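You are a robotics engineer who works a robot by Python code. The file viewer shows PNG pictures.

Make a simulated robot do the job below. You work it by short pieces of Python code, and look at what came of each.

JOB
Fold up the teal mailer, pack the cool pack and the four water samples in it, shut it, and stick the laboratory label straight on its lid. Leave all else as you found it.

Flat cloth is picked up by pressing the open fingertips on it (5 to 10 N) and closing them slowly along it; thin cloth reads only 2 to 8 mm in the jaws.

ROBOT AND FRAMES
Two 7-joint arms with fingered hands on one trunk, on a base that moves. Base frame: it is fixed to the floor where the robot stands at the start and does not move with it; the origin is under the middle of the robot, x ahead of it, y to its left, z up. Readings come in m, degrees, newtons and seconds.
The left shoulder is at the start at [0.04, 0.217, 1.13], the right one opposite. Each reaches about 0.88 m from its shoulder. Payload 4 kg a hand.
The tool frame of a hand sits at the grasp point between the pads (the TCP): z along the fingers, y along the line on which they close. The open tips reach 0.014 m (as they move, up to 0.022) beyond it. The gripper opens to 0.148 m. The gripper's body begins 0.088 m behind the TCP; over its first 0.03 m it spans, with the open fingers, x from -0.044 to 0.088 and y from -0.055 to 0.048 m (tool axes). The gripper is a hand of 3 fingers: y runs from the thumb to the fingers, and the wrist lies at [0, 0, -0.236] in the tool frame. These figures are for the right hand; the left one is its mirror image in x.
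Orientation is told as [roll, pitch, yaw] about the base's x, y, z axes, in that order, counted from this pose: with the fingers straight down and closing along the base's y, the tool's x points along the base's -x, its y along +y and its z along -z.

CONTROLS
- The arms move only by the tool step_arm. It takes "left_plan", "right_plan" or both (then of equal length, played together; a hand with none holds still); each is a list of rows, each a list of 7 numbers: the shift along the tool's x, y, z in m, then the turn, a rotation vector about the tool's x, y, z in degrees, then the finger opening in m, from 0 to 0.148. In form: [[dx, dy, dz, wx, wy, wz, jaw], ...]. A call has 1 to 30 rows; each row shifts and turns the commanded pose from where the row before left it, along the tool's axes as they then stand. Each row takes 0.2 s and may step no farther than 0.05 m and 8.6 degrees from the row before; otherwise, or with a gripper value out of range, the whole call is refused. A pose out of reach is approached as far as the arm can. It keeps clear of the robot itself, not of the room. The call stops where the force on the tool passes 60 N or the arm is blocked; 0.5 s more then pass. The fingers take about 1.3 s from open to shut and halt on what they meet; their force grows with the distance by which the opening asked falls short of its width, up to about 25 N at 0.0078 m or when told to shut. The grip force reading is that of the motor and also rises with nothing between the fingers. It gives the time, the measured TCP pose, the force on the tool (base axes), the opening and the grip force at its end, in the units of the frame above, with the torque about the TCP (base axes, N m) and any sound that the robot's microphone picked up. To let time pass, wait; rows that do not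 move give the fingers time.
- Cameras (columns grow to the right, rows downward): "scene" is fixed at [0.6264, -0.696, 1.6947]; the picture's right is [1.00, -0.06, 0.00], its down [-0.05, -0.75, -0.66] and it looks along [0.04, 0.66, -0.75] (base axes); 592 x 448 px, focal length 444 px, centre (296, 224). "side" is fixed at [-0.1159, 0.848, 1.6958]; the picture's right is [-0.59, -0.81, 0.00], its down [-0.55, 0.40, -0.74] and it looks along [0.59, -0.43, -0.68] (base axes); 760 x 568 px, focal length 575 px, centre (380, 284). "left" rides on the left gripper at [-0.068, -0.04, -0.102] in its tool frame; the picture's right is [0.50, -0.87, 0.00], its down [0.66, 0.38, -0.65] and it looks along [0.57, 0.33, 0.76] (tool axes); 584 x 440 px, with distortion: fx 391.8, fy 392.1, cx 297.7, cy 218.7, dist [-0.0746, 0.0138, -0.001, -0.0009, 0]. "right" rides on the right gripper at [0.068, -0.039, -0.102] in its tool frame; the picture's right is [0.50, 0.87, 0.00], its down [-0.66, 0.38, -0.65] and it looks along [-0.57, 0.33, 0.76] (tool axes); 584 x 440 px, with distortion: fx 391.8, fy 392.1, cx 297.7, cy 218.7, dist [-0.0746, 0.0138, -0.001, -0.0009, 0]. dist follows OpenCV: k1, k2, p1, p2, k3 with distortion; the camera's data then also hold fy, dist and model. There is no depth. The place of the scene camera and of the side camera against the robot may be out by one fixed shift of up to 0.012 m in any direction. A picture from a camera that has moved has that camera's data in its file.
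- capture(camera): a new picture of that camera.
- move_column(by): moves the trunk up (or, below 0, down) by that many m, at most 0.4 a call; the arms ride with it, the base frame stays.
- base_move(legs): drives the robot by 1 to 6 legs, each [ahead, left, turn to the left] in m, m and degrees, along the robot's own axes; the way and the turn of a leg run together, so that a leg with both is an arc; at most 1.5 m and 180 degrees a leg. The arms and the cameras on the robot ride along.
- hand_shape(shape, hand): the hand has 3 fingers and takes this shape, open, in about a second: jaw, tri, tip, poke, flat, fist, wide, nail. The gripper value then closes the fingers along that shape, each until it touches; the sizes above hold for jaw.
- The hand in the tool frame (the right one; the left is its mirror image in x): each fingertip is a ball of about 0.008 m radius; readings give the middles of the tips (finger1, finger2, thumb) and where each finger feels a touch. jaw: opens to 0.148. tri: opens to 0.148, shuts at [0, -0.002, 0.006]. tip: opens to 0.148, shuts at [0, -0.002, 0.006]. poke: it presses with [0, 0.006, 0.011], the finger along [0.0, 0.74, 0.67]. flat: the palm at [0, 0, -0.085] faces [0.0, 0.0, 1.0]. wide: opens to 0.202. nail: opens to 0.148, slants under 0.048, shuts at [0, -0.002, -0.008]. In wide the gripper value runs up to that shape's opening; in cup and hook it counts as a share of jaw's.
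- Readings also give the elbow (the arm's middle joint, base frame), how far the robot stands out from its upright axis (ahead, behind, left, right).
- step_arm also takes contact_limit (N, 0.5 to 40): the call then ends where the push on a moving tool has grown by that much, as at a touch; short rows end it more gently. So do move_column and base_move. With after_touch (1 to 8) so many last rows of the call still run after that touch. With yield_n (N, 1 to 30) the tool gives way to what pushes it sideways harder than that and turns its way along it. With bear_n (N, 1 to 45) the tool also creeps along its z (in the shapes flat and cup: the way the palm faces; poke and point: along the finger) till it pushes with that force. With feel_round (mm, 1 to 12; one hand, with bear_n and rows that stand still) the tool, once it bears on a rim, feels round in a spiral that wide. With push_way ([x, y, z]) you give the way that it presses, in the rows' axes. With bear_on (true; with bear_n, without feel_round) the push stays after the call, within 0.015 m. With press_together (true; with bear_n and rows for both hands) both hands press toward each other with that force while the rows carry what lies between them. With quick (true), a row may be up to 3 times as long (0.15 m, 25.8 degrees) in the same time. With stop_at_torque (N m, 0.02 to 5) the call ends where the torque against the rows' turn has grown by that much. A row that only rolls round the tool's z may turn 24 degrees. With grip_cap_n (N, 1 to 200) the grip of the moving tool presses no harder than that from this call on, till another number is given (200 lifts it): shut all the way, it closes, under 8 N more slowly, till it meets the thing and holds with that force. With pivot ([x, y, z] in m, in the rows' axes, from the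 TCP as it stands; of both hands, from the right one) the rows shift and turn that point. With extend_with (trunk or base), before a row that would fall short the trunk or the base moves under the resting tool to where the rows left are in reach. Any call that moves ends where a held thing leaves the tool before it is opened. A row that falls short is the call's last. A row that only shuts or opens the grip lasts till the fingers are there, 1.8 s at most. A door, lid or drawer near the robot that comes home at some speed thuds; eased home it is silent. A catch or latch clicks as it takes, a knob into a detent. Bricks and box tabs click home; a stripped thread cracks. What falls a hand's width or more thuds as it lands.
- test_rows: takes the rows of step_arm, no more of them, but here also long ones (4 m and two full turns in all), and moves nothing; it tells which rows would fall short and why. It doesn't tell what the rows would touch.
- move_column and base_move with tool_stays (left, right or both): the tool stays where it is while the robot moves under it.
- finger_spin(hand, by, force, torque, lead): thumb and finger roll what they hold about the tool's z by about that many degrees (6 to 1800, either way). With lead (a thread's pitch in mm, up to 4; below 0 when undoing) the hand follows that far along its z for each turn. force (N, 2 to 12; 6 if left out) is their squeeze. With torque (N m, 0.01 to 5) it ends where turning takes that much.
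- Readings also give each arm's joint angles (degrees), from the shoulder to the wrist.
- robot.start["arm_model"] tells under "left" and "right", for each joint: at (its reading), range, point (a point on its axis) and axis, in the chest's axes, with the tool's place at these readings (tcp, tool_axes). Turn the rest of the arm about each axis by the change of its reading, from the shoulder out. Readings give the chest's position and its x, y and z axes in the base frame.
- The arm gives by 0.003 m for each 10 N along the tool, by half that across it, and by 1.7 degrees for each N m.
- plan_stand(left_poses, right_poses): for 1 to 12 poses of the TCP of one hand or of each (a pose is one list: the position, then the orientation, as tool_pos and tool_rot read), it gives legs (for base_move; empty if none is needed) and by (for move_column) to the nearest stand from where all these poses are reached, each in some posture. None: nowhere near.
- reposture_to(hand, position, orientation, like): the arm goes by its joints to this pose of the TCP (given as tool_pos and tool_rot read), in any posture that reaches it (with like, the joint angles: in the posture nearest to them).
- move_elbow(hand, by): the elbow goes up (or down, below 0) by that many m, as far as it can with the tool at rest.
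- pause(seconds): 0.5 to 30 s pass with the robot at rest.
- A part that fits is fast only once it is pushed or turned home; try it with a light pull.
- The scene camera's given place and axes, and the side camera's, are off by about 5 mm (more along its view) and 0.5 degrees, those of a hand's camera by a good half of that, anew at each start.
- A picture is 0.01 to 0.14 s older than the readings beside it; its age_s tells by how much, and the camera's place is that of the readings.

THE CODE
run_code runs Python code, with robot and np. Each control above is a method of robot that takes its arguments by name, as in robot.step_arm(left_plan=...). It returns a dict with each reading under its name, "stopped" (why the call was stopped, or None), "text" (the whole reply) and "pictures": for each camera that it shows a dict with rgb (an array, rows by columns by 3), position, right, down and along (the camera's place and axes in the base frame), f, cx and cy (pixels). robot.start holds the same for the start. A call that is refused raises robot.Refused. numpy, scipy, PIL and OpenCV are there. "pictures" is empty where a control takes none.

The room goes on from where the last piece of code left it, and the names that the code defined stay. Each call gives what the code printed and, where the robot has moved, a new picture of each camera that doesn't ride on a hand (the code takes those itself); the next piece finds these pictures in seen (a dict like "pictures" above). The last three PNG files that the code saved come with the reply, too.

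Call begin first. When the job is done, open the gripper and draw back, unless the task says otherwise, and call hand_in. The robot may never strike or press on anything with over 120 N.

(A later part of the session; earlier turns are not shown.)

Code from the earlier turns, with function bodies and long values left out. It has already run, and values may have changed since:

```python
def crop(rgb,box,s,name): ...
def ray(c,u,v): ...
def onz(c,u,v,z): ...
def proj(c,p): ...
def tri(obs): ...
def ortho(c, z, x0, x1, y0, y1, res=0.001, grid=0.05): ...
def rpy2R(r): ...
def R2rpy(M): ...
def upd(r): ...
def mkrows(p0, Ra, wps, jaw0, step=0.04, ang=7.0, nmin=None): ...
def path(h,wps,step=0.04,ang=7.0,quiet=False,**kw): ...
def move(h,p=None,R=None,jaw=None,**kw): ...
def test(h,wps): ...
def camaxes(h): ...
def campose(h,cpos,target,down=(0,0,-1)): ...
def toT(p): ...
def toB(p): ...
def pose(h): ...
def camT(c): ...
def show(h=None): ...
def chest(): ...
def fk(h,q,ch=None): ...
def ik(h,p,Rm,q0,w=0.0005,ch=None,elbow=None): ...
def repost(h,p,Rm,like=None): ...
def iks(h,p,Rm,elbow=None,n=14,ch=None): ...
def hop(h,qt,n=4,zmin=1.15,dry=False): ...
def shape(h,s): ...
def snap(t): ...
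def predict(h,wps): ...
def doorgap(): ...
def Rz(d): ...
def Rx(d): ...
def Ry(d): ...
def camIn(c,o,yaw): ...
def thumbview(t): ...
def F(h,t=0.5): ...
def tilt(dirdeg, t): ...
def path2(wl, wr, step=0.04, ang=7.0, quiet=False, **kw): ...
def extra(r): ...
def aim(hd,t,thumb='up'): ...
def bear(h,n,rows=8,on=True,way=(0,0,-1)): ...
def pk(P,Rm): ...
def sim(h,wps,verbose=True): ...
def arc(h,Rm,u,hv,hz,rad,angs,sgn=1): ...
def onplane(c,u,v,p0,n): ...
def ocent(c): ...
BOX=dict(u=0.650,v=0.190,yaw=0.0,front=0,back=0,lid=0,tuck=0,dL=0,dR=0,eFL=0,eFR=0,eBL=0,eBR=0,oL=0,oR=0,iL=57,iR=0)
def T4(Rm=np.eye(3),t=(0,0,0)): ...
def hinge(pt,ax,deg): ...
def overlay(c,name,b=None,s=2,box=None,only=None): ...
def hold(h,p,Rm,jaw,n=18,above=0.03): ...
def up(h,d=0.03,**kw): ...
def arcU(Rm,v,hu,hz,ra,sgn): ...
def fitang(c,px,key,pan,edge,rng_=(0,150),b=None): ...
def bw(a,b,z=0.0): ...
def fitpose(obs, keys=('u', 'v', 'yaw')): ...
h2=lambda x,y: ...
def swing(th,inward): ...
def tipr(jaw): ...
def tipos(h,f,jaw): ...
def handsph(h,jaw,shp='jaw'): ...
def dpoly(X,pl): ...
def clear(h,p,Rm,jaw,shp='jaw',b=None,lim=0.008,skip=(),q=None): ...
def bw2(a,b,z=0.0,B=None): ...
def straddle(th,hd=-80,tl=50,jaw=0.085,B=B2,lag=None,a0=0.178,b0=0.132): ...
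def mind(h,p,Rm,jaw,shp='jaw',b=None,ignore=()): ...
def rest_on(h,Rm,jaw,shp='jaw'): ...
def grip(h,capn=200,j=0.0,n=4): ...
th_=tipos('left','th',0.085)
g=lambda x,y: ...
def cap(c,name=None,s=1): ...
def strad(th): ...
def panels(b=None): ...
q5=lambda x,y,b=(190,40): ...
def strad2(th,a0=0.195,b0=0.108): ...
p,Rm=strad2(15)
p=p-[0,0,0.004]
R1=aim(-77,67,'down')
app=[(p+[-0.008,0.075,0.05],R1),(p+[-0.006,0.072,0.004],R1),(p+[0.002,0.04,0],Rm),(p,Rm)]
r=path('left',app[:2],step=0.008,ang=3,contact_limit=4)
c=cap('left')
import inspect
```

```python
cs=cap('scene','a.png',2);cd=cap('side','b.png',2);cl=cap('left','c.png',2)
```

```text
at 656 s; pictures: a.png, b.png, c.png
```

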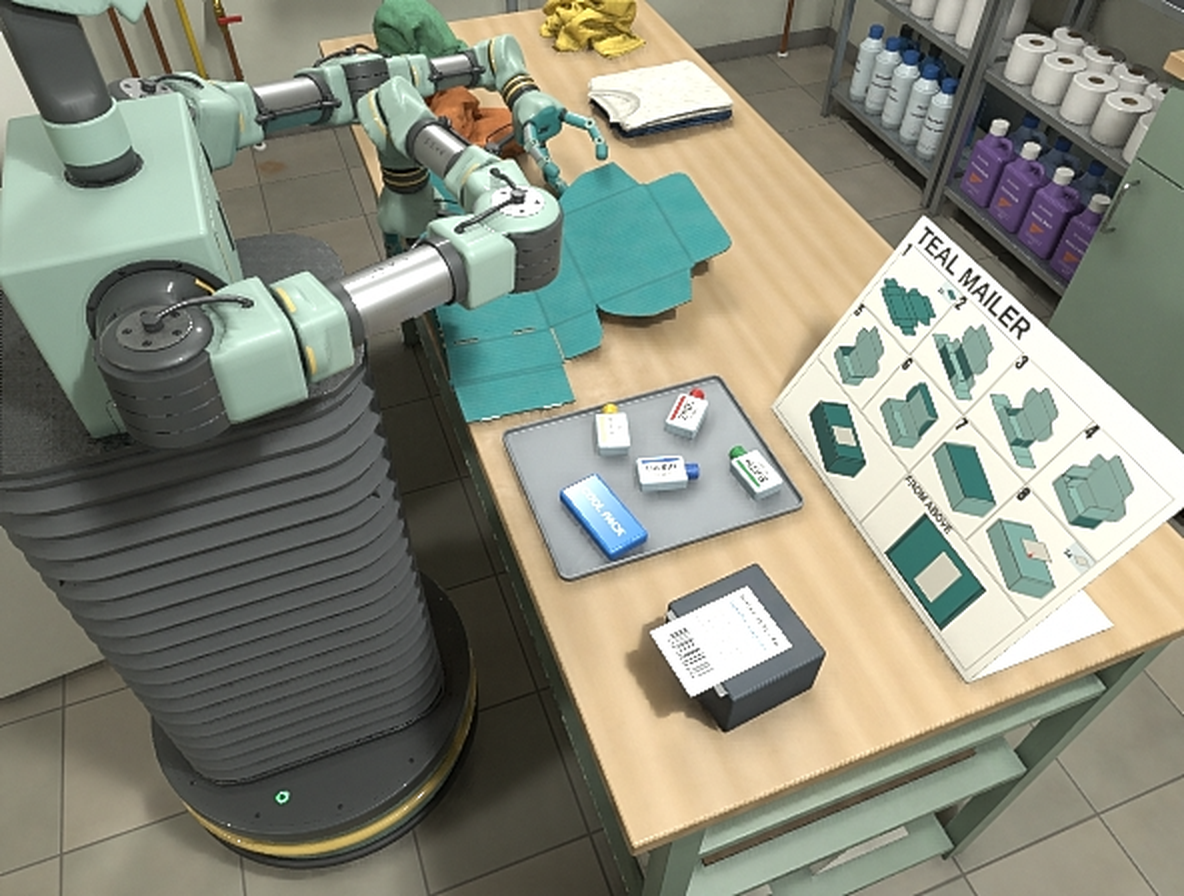

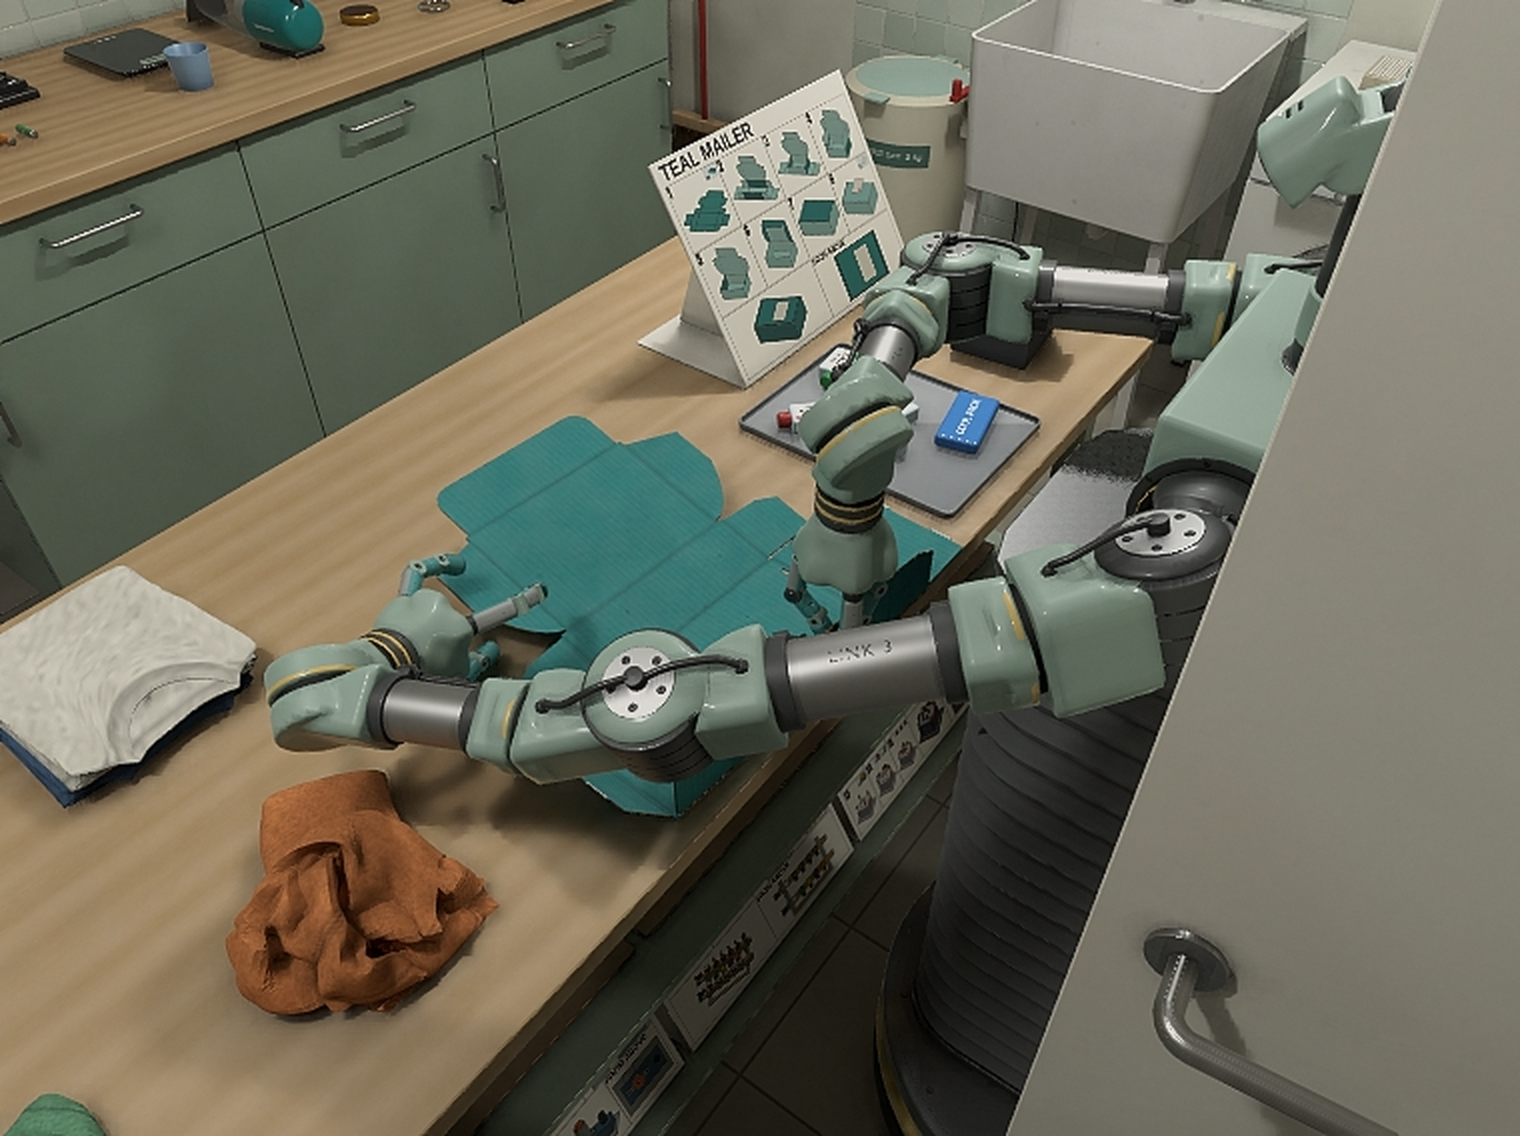

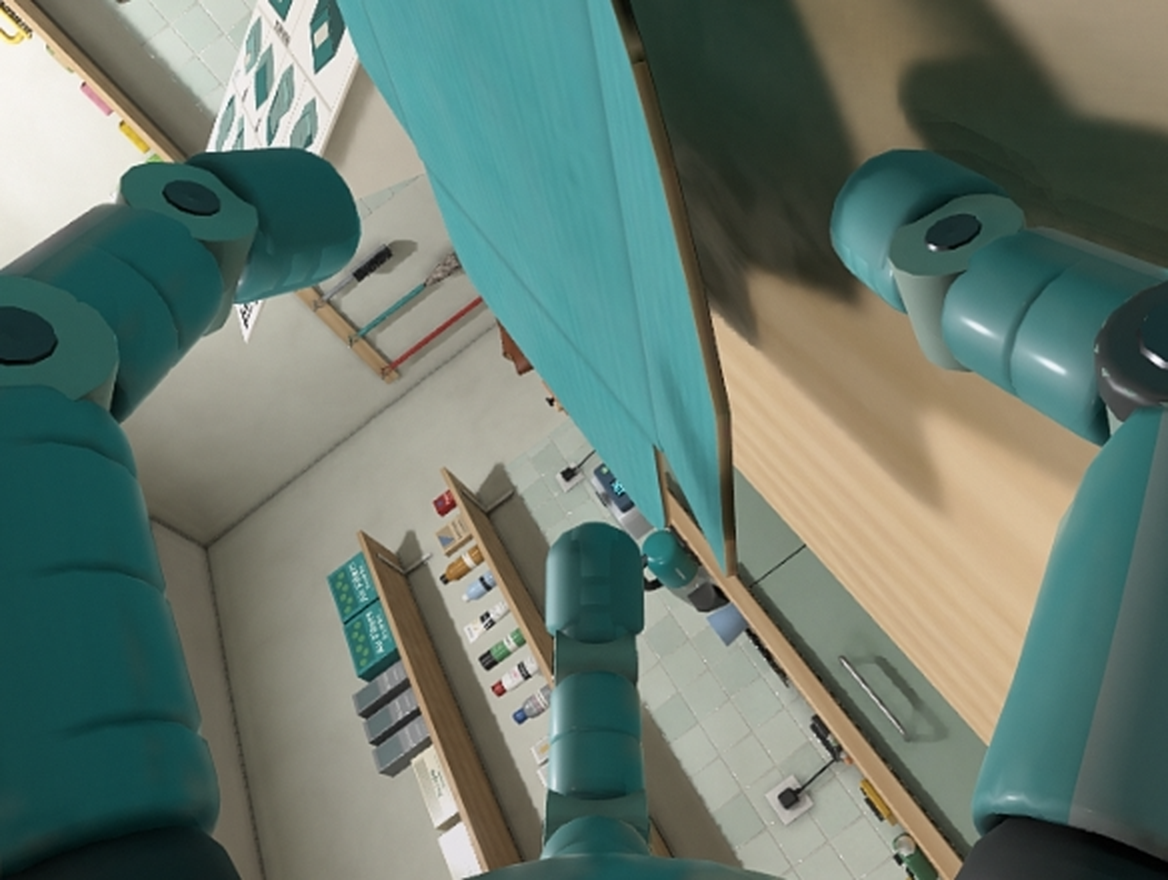

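```python
r=path('left',app[2:],step=0.006,contact_limit=4)
print(r['stopped'],r.get('left_touch'))
cl=cap('left','c.png',2)
```

```text
L p [0.8234 0.2677 0.9094] r [  66.8    0.1 -169.1] F [ 0.5 -0.1  0. ] w 0.0846 g 0.0 el [0.5  0.45 1.03] q [ 61  43 -54  48 -78  95  63]
None [None, None, [0.0009, -0.0532, -0.0521]]
at 660 s; pictures: scene, side, c.png
```

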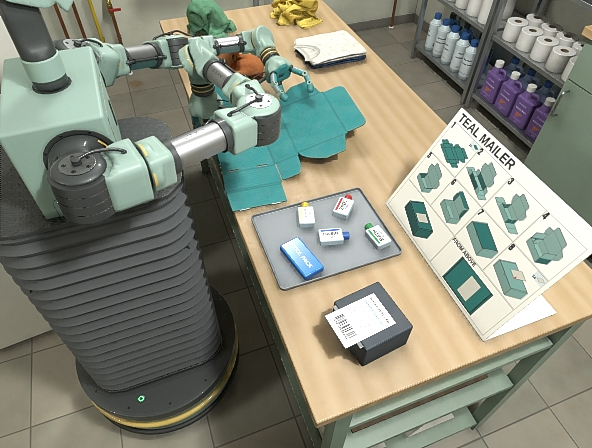

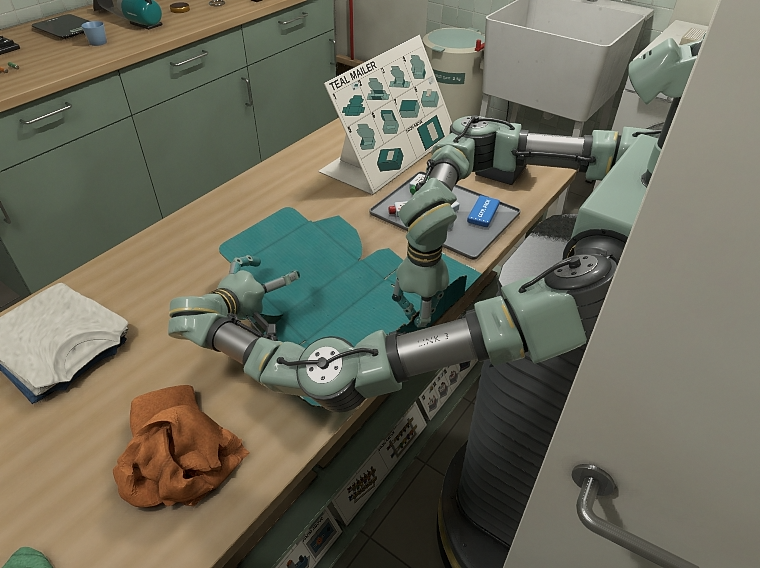

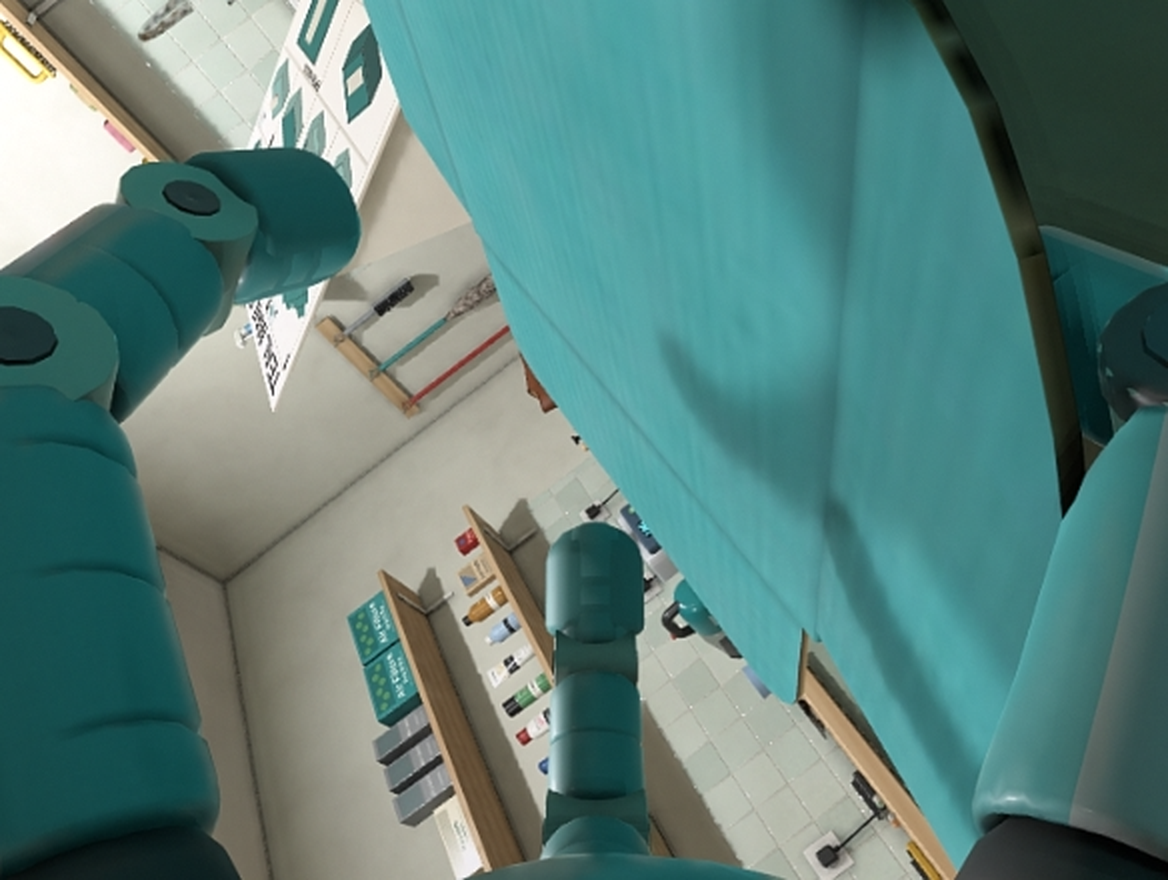

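```python
for tl,jw,a0 in [(14,0.07,-0.005),(14,0.06,-0.005),(14,0.06,0.005),(18,0.06,0.005),(18,0.05,0.01),(20,0.04,0.01),(14,0.07,-0.015)]:
    Rh=aim(BOX['yaw'],tl);dz,nm=rest_on('right',Rh,jw);p=bw(a0,-0.005,dz)
    print(tl,jw,a0,nm,round(dz,4),[ (bk,clear('right',p,Rh,jw,b={'back':bk,'lid':0,'dL':0},skip=('base',),lim=0.006)) for bk in (90,100,110)])
```

```text
14 0.07 -0.005 f2.tip 0.019 [(90, 'table/f1.tip:3 table/f2.tip:3 table/f1.d:6 table/f2.d:6'), (100, 'table/f1.tip:3 table/f2.tip:3 table/f1.d:6 table/f2.d:6'), (110, 'tuck/wrist:-9 lid/th.m:-8 lid/th.p:-3 lid/cam:-2 back/th.m:-1 table/f1.tip:3 table/f2.tip:3 table/f1.d:6 table/f2.d:6')]
14 0.06 -0.005 f2.tip 0.0184 [(90, 'table/f1.tip:3 table/f2.tip:3 table/f1.d:6 table/f2.d:6'), (100, 'table/f1.tip:3 table/f2.tip:3 table/f1.d:6 table/f2.d:6'), (110, 'tuck/wrist:-8 lid/th.m:-5 lid/cam:-2 lid/th.p:-1 back/th.m:1 table/f1.tip:3 table/f2.tip:3 table/f1.d:6 table/f2.d:6')]
14 0.06 0.005 f2.tip 0.0184 [(90, 'table/f1.tip:3 table/f2.tip:3 table/f1.d:6 table/f2.d:6'), (100, 'lid/th.m:-0 back/th.m:2 table/f1.tip:3 table/f2.tip:3 lid/th.p:6 table/f1.d:6 table/f2.d:6'), (110, 'tuck/wrist:-18 lid/cam:-11 lid/th.p:-10 lid/th.m:-10 back/th.m:-9 lid/wrist:-4 lid/palm:-2 table/f1.tip:3 table/f2.tip:3 back/th.d:5 table/f1.d:6 table/f2.d:6')]
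18 0.06 0.005 f2.tip 0.0196 [(90, 'table/f1.tip:3 table/f2.tip:3 table/f1.d:6 table/f2.d:6'), (100, 'table/f1.tip:3 table/f2.tip:3 lid/th.m:3 table/f1.d:6 table/f2.d:6'), (110, 'lid/th.m:-10 lid/th.p:-7 lid/cam:-4 back/th.m:-4 tuck/wrist:-2 table/f1.tip:3 table/f2.tip:3 lid/palm:5 back/th.d:5 table/f1.d:6 table/f2.d:6')]
18 0.05 0.01 f2.tip 0.0188 [(90, 'table/f1.tip:3 table/f2.tip:3 table/f1.d:6 table/f2.d:6'), (100, 'lid/th.m:0 table/f1.tip:3 table/f2.tip:3 back/th.m:4 table/f1.d:6 table/f2.d:6'), (110, 'lid/th.p:-10 lid/th.m:-9 lid/cam:-8 back/th.m:-7 tuck/wrist:-6 lid/palm:1 table/f1.tip:3 table/f2.tip:3 lid/wrist:5 back/th.d:5 table/f1.d:6 table/f2.d:6')]
20 0.04 0.01 f2.tip 0.0184 [(90, 'table/f1.tip:3 table/f2.tip:3 table/f1.d:5 table/f2.d:5'), (100, 'table/f1.tip:3 table/f2.tip:3 lid/th.m:5 table/f1.d:5 table/f2.d:5'), (110, 'lid/th.m:-10 lid/th.p:-6 lid/cam:-4 back/th.m:-4 tuck/wrist:3 table/f1.tip:3 table/f2.tip:3 lid/palm:5 table/f1.d:5 table/f2.d:5')]
14 0.07 -0.015 f2.tip 0.019 [(90, 'table/f1.tip:3 table/f2.tip:3 table/f1.d:6 table/f2.d:6'), (100, 'table/f1.tip:3 table/f2.tip:3 table/f1.d:6 table/f2.d:6'), (110, 'tuck/wrist:1 lid/th.m:2 table/f1.tip:3 table/f2.tip:3 table/f1.d:6 table/f2.d:6')]
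at 660 s; pictures: none, as the robot has not moved
```

```python
move('right',None,None,0.04,quiet=True)
up('right',0.05)
cs=cap('scene');cd=cap('side');cr=cap('right')
overlay(cs,'a.png',s=4,box=(190,60,400,240));overlay(cr,'b.png',s=2);show()
Rh=aim(BOX['yaw'],18);dz,nm=rest_on('right',Rh,0.06);p=bw(-0.005,-0.005,dz)
sim('right',[(p+[0,0,0.09],Rh),(p,Rh)])
```

```text
L p [0.8237 0.2669 0.9091] r [  66.8    0.1 -169.1] F [-0.  -0.7  0.2] w 0.0843 g 0.1 el [0.5  0.45 1.03] q [ 61  43 -54  48 -78  95  63]
R p [0.5296 0.1696 0.9538] r [ -0.   -0.1 104.2] F [ 0.6 -0.2  0.3] w 0.0402 g 0.1 el [ 0.59 -0.1   1.17] q [  92  -14  -84   96 -126  116   57]
   q [  96  -18  -90   87 -140  116   71] el [ 0.58 -0.08  1.18] err 0.000
   q [  85  -18  -97   86 -146  110   76] el [ 0.58 -0.07  1.12] err 0.000
  worst 0.000 doorgap 9.000 | every row is in reach
at 663 s; pictures: scene, side, a.png, b.png
```

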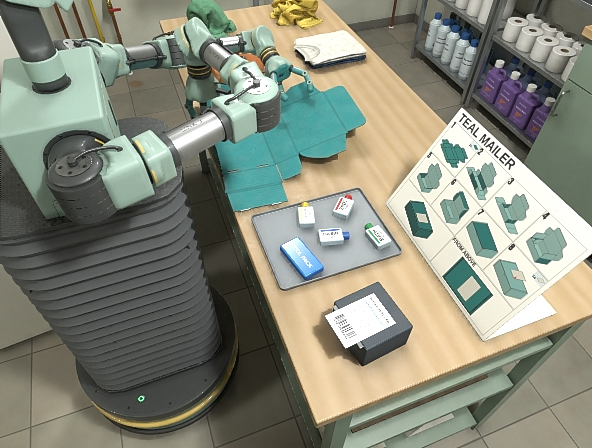

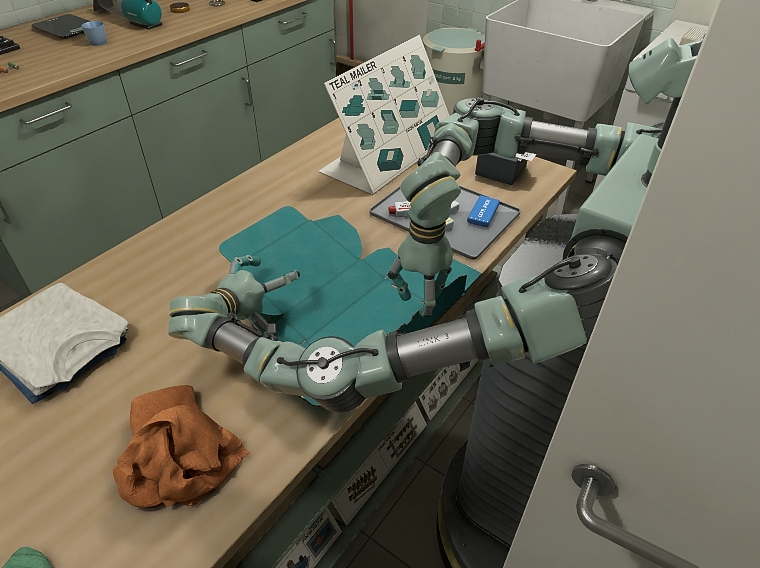

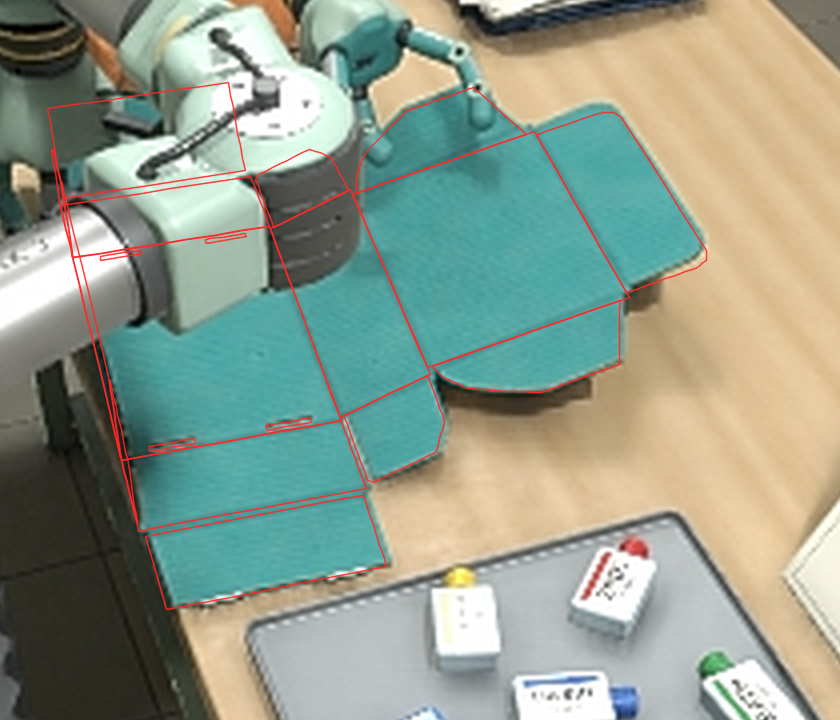

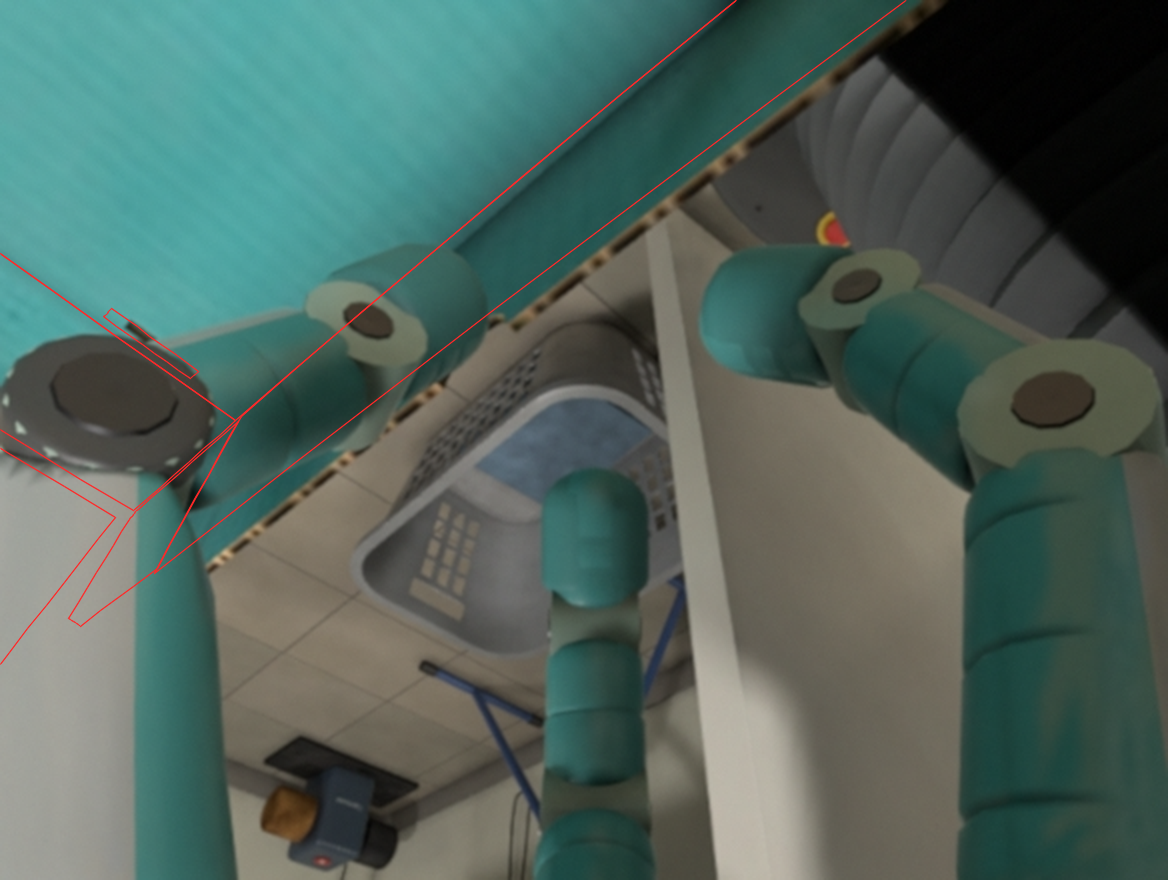

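```python
move('right',p+[0,0,0.09],Rh,0.06,quiet=True)
hold('right',p,Rh,0.06,n=33)
cs=cap('scene');cd=cap('side');cr=cap('right')
overlay(cs,'a.png',s=4,box=(190,60,400,240));overlay(cr,'b.png',s=2);show()
wps=[strad2(t) for t in (20,30,40,55,70,85,95,103)]
sim('left',wps)
for t,w in zip((20,30,40,55,70,85,95,103),wps): print(t,w[0].round(3),clear('left',w[0],w[1],0.085,b={'back':t,'lid':0,'dL':0},lim=0.004))
```

```text
STOPPED stopped in row 18 (right hand): the force on the tool changed by as much as was asked; the commanded pose now lies on the row's line, as far along as the tool got
R p [0.6133 0.1949 0.863 ] r [-17.6  -0.1  83.7] F [-2.6 -1.4 36.5] w 0.059 g 0.1 el [ 0.58 -0.07  1.12] q [  85  -18  -97   85 -147  110   75]
   touch [[0.031, 0.0201, 0.0137], [-0.0293, 0.0197, 0.0143], None]
L p [0.822  0.2672 0.9098] r [  66.8    0.2 -169.1] F [-0.7  0.8  0.9] w 0.0843 g 0.1 el [0.5  0.44 1.03] q [ 61  42 -52  47 -80  97  62]
R p [0.6133 0.1949 0.863 ] r [-17.6  -0.1  83.7] F [-2.6 -1.4 36.5] w 0.059 g 0.1 el [ 0.58 -0.07  1.12] q [  85  -18  -97   85 -147  110   75]
   q [ 63  41 -52  44 -80 100  55] el [0.51 0.44 1.03] err 0.000
   q [ 62  44 -51  49 -79 101  49] el [0.5  0.45 1.04] err 0.000
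   q [ 61  47 -50  54 -78 101  42] el [0.48 0.47 1.04] err 0.000
   q [ 62  49 -51  58 -80 108  26] el [0.47 0.48 1.05] err 0.000
   q [ 63  53 -53  62 -81 115   8] el [0.46 0.49 1.06] err 0.000
   q [ 63  56 -54  67 -83 119  -7] el [0.45 0.51 1.06] err 0.000
   q [ 63  58 -56  70 -85 123 -18] el [0.44 0.51 1.07] err 0.000
   q [ 63  60 -58  72 -86 125 -28] el [0.43 0.52 1.07] err 0.000
  worst 0.000 doorgap 0.114 | every row is in reach
20 [0.821 0.27  0.921] dL/th.m:-7 dL/th.d:-3 lid/th.d:-0 lid/th.tip:2 dL/th.p:2 dL/th.tip:3
30 [0.806 0.271 0.939] dL/th.m:-6 dL/th.d:-3 lid/th.d:-0 dL/th.p:-0 lid/th.tip:2 dL/th.tip:3
40 [0.788 0.273 0.955] dL/th.m:-5 dL/th.p:-3 dL/th.d:-2 lid/th.d:-0 lid/th.tip:2 dL/th.tip:3
55 [0.757 0.278 0.972] dL/th.p:-8 dL/th.d:0 dL/th.m:0 lid/th.d:0 lid/th.tip:2 dL/th.tip:3
70 [0.722 0.287 0.982] dL/th.p:-6 dL/th.d:1 lid/th.d:1 lid/th.tip:2 dL/th.tip:3
85 [0.688 0.297 0.983] lid/th.tip:2 dL/th.d:2 lid/th.d:2 dL/th.tip:3
95 [0.666 0.304 0.98 ] dL/palm:1 lid/th.tip:2 dL/th.tip:3 dL/th.d:3 lid/th.d:3
103 [0.649 0.311 0.974] lid/th.tip:2 dL/th.tip:3 dL/th.d:3 lid/th.d:3
at 671 s; pictures: scene, side, a.png, b.png
```

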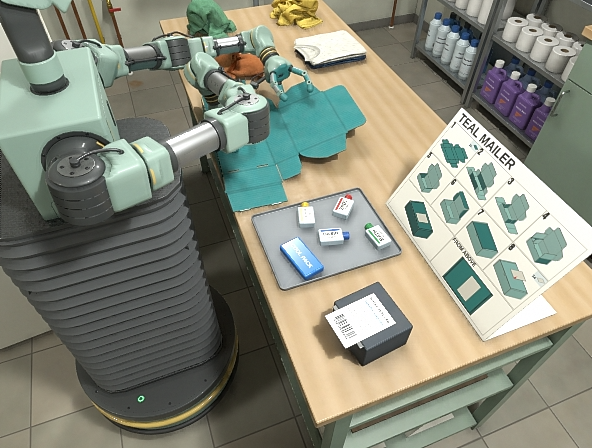

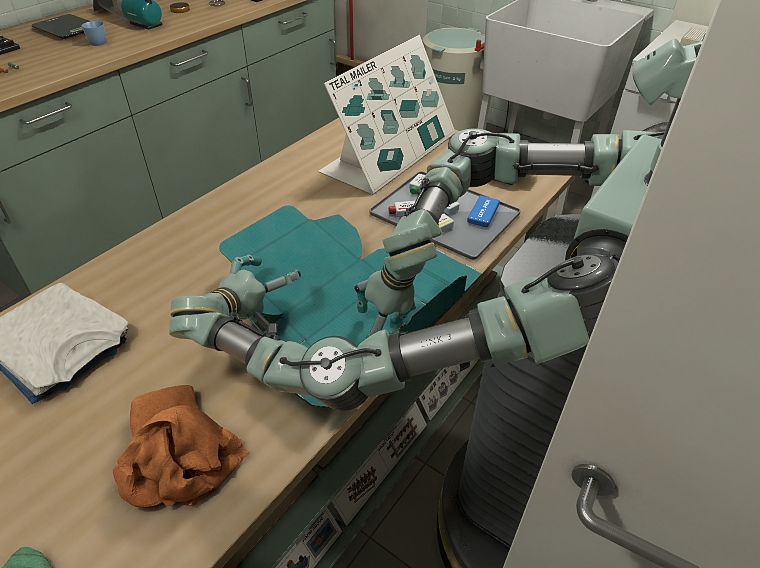

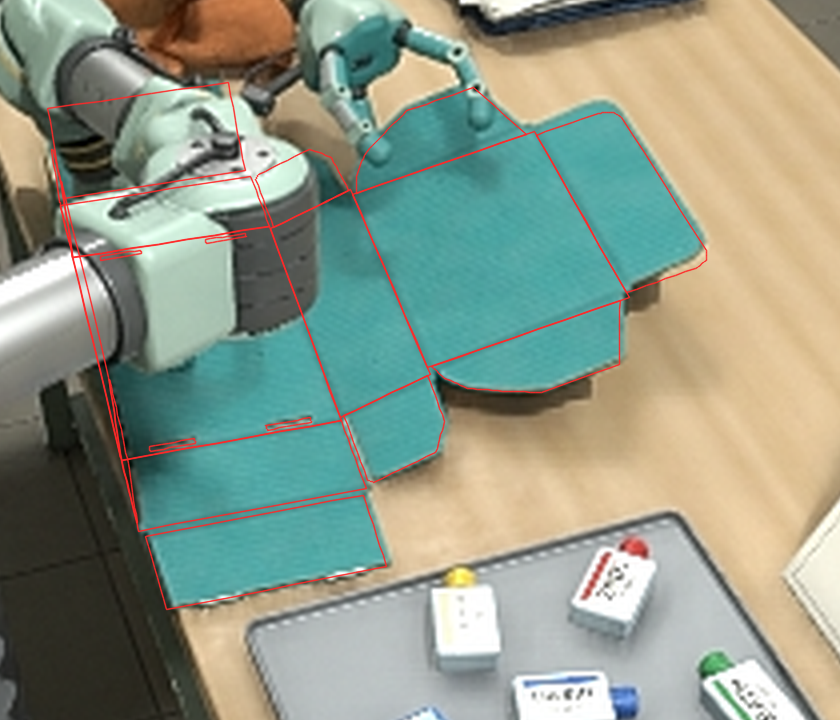

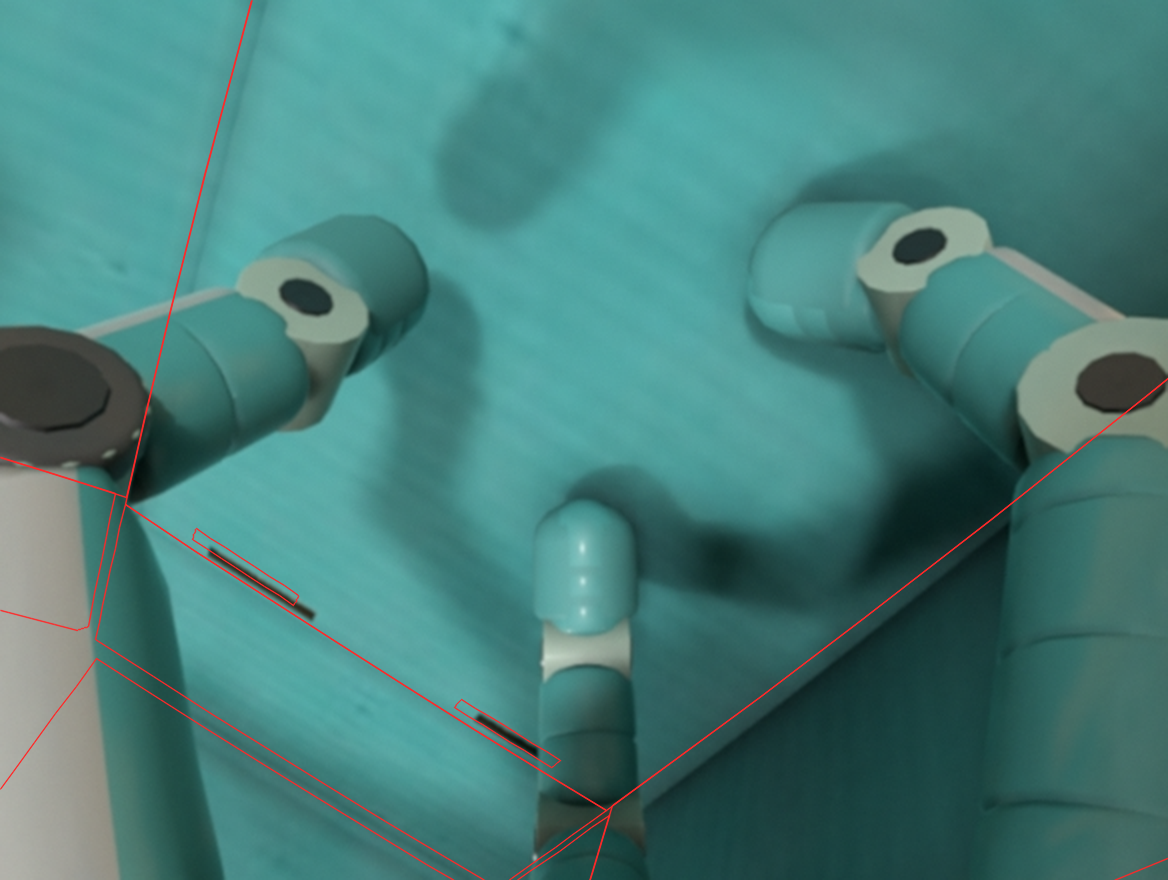

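```python
BOX.update(fitpose([(cr,(209/2,551/2),(0.0585,0.1165)),(cr,(314/2,617/2),(0.026,0.1165)),(cr,(476/2,717/2),(-0.026,0.1165)),(cs,(190+272/4,60+428/4),(0.026,-0.1165)),(cs,(190+192/4,60+442/4),(-0.026,-0.1165))]))
for t in (22,32,42,55):
    w=strad2(t);r=path('left',[w],step=0.006,ang=5,quiet=True);print(t,r['stopped'],toT(r['left_contact_force']).round(1),toT(r['right_contact_force']).round(1),r.get('left_touch'))
    if r['stopped']: break
cs=cap('scene');cd=cap('side')
overlay(cs,'a.png',b={'back':55,'lid':5,'dL':10},s=4,box=(190,20,400,240));overlay(cd,'b.png',b={'back':55,'lid':5,'dL':10},s=3,box=(150,130,520,430))
```

```text
{'u': np.float64(0.6169), 'v': np.float64(0.1988), 'yaw': np.float64(-4.5993)} res [ 1.   0.7 -0.4 -0.4 -0.3 -0.9 -1.5 -0.6  0.8 -0.6]
22 None [-0.2  0.3 -1. ] [ 2.1 -2.9 35.5] [None, None, [-0.0035, -0.0473, -0.0171]]
32 None [ 0.5  0.  -1. ] [ 2.1 -3.3 33.8] [None, None, [-0.002, -0.0482, -0.0165]]
42 None [ 0.3  0.1 -2.3] [ 2.6 -2.6 31.2] [None, None, [-0.0023, -0.0448, 0.0049]]
55 None [ 1.5  0.6 -1.3] [ 3.  -2.5 29.3] [None, None, [-0.0023, -0.0451, 0.0053]]
at 678 s; pictures: scene, side, a.png, b.png
```

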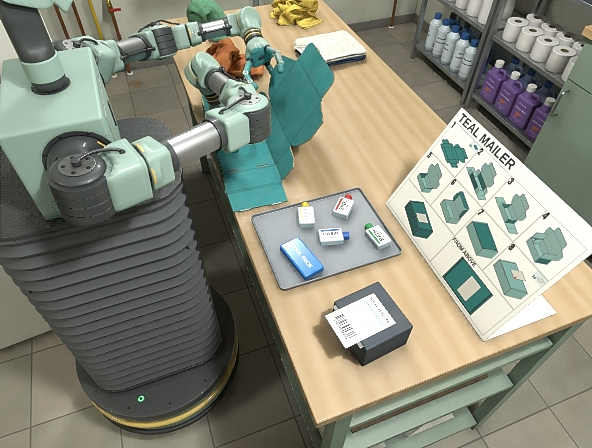

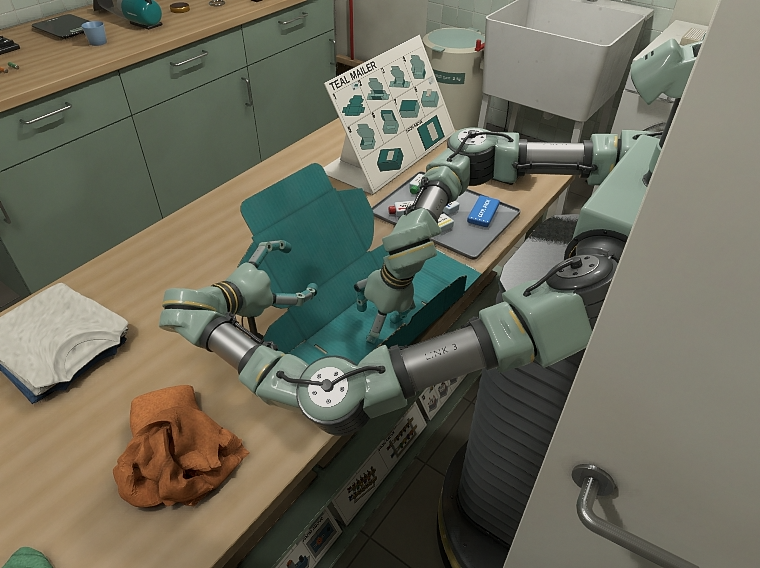

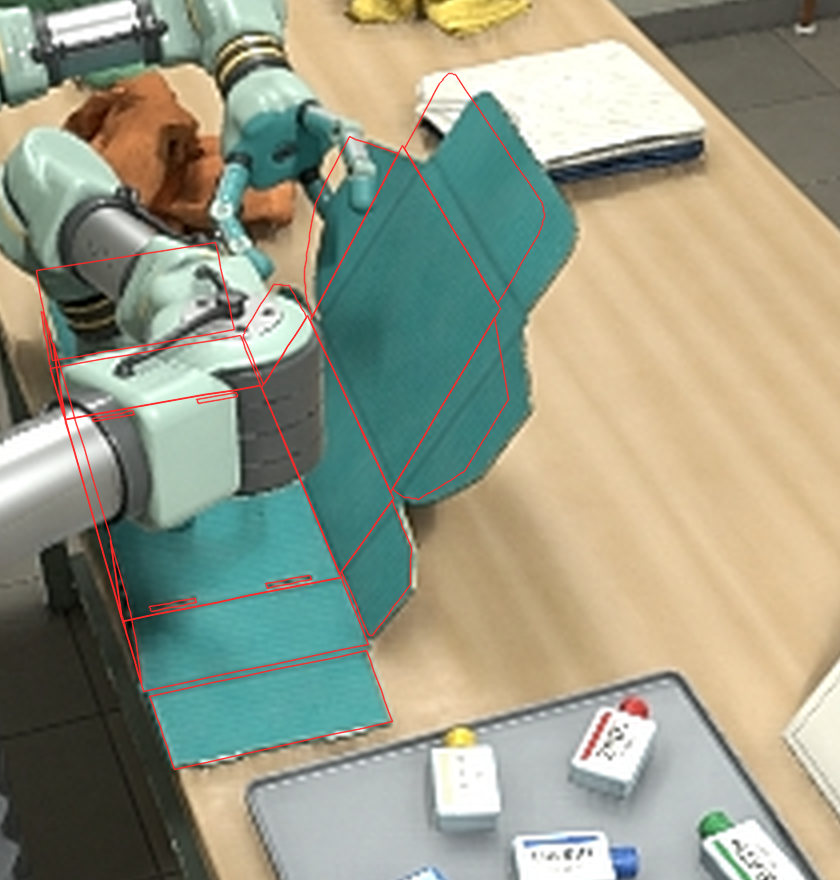

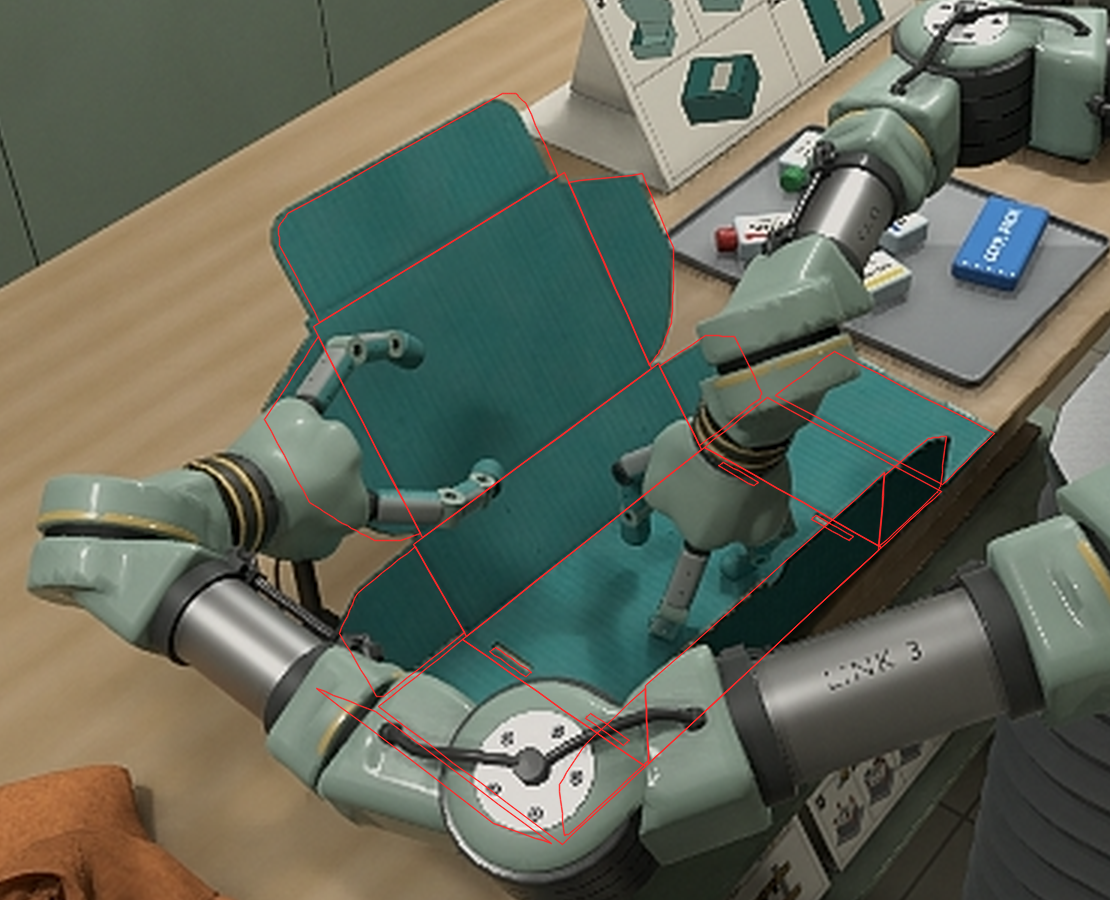

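```python
def hh(pl,Rl,jl,pr,Rr,jr,sl='jaw',sr='jaw'):
    n1,X1,r1=handsph('left',jl,sl);n2,X2,r2=handsph('right',jr,sr)
    X1=np.array(pl)+X1@Rl.T;X2=np.array(pr)+X2@Rr.T
    D_=np.linalg.norm(X1[:,None]-X2[None],axis=2)-r1[:,None]-r2[None];i,j=np.unravel_index(D_.argmin(),D_.shape);return round(float(D_[i,j]),3),n1[i],n2[j]
pr,Rr=pose('right')
for t in (70,85,95,105,110):
    w=strad2(t);print(t,hh(w[0],w[1],0.085,pr,Rr,0.06),clear('right',pr,Rr,0.06,b={'back':t,'lid':0},skip=('base',),lim=0.012))
for t in (68,80,92):
    w=strad2(t);r=path('left',[w],step=0.006,ang=5,quiet=True);print(t,r['stopped'],toT(r['left_contact_force']).round(1),toT(r['right_contact_force']).round(1),r.get('left_touch'))
    if r['stopped']: break
cs=cap('scene');cd=cap('side')
overlay(cs,'a.png',b={'back':92,'lid':0,'dL':10},s=4,box=(190,0,400,240));overlay(cd,'b.png',b={'back':92,'lid':0,'dL':10},s=3,box=(150,100,520,430))
```

```text
70 (0.083, 'f1.tip', 'palm') table/f1.tip:4 table/f2.tip:4 table/f1.d:7 table/f2.d:7
85 (0.082, 'f1.tip', 'palm') table/f1.tip:4 table/f2.tip:4 table/f1.d:7 table/f2.d:7
95 (0.071, 'f2.tip', 'palm') table/f1.tip:4 table/f2.tip:4 table/f1.d:7 table/f2.d:7
105 (0.062, 'f2.tip', 'palm') lid/th.m:1 table/f1.tip:4 table/f2.tip:4 lid/th.p:7 back/th.m:7 table/f1.d:7 table/f2.d:7
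110 (0.059, 'f2.tip', 'palm') lid/th.m:-7 lid/th.p:-2 back/th.m:2 tuck/wrist:3 lid/cam:3 table/f1.tip:4 table/f2.tip:4 table/f1.d:7 table/f2.d:7 lid/palm:10 back/th.d:10
68 None [ 2.2  1.2 -0.5] [ 2.6 -2.1 31.6] [None, None, [-0.0023, -0.0445, 0.0061]]
80 None [ 2.4 -0.4 -0.7] [ 3.1 -2.3 31.8] [None, None, [-0.0034, -0.0462, 0.0054]]
92 None [ 1.9 -1.3 -0.1] [ 3.3 -1.7 30.3] [None, None, [-0.0021, -0.0455, 0.0086]]
at 683 s; pictures: scene, side, a.png, b.png
```

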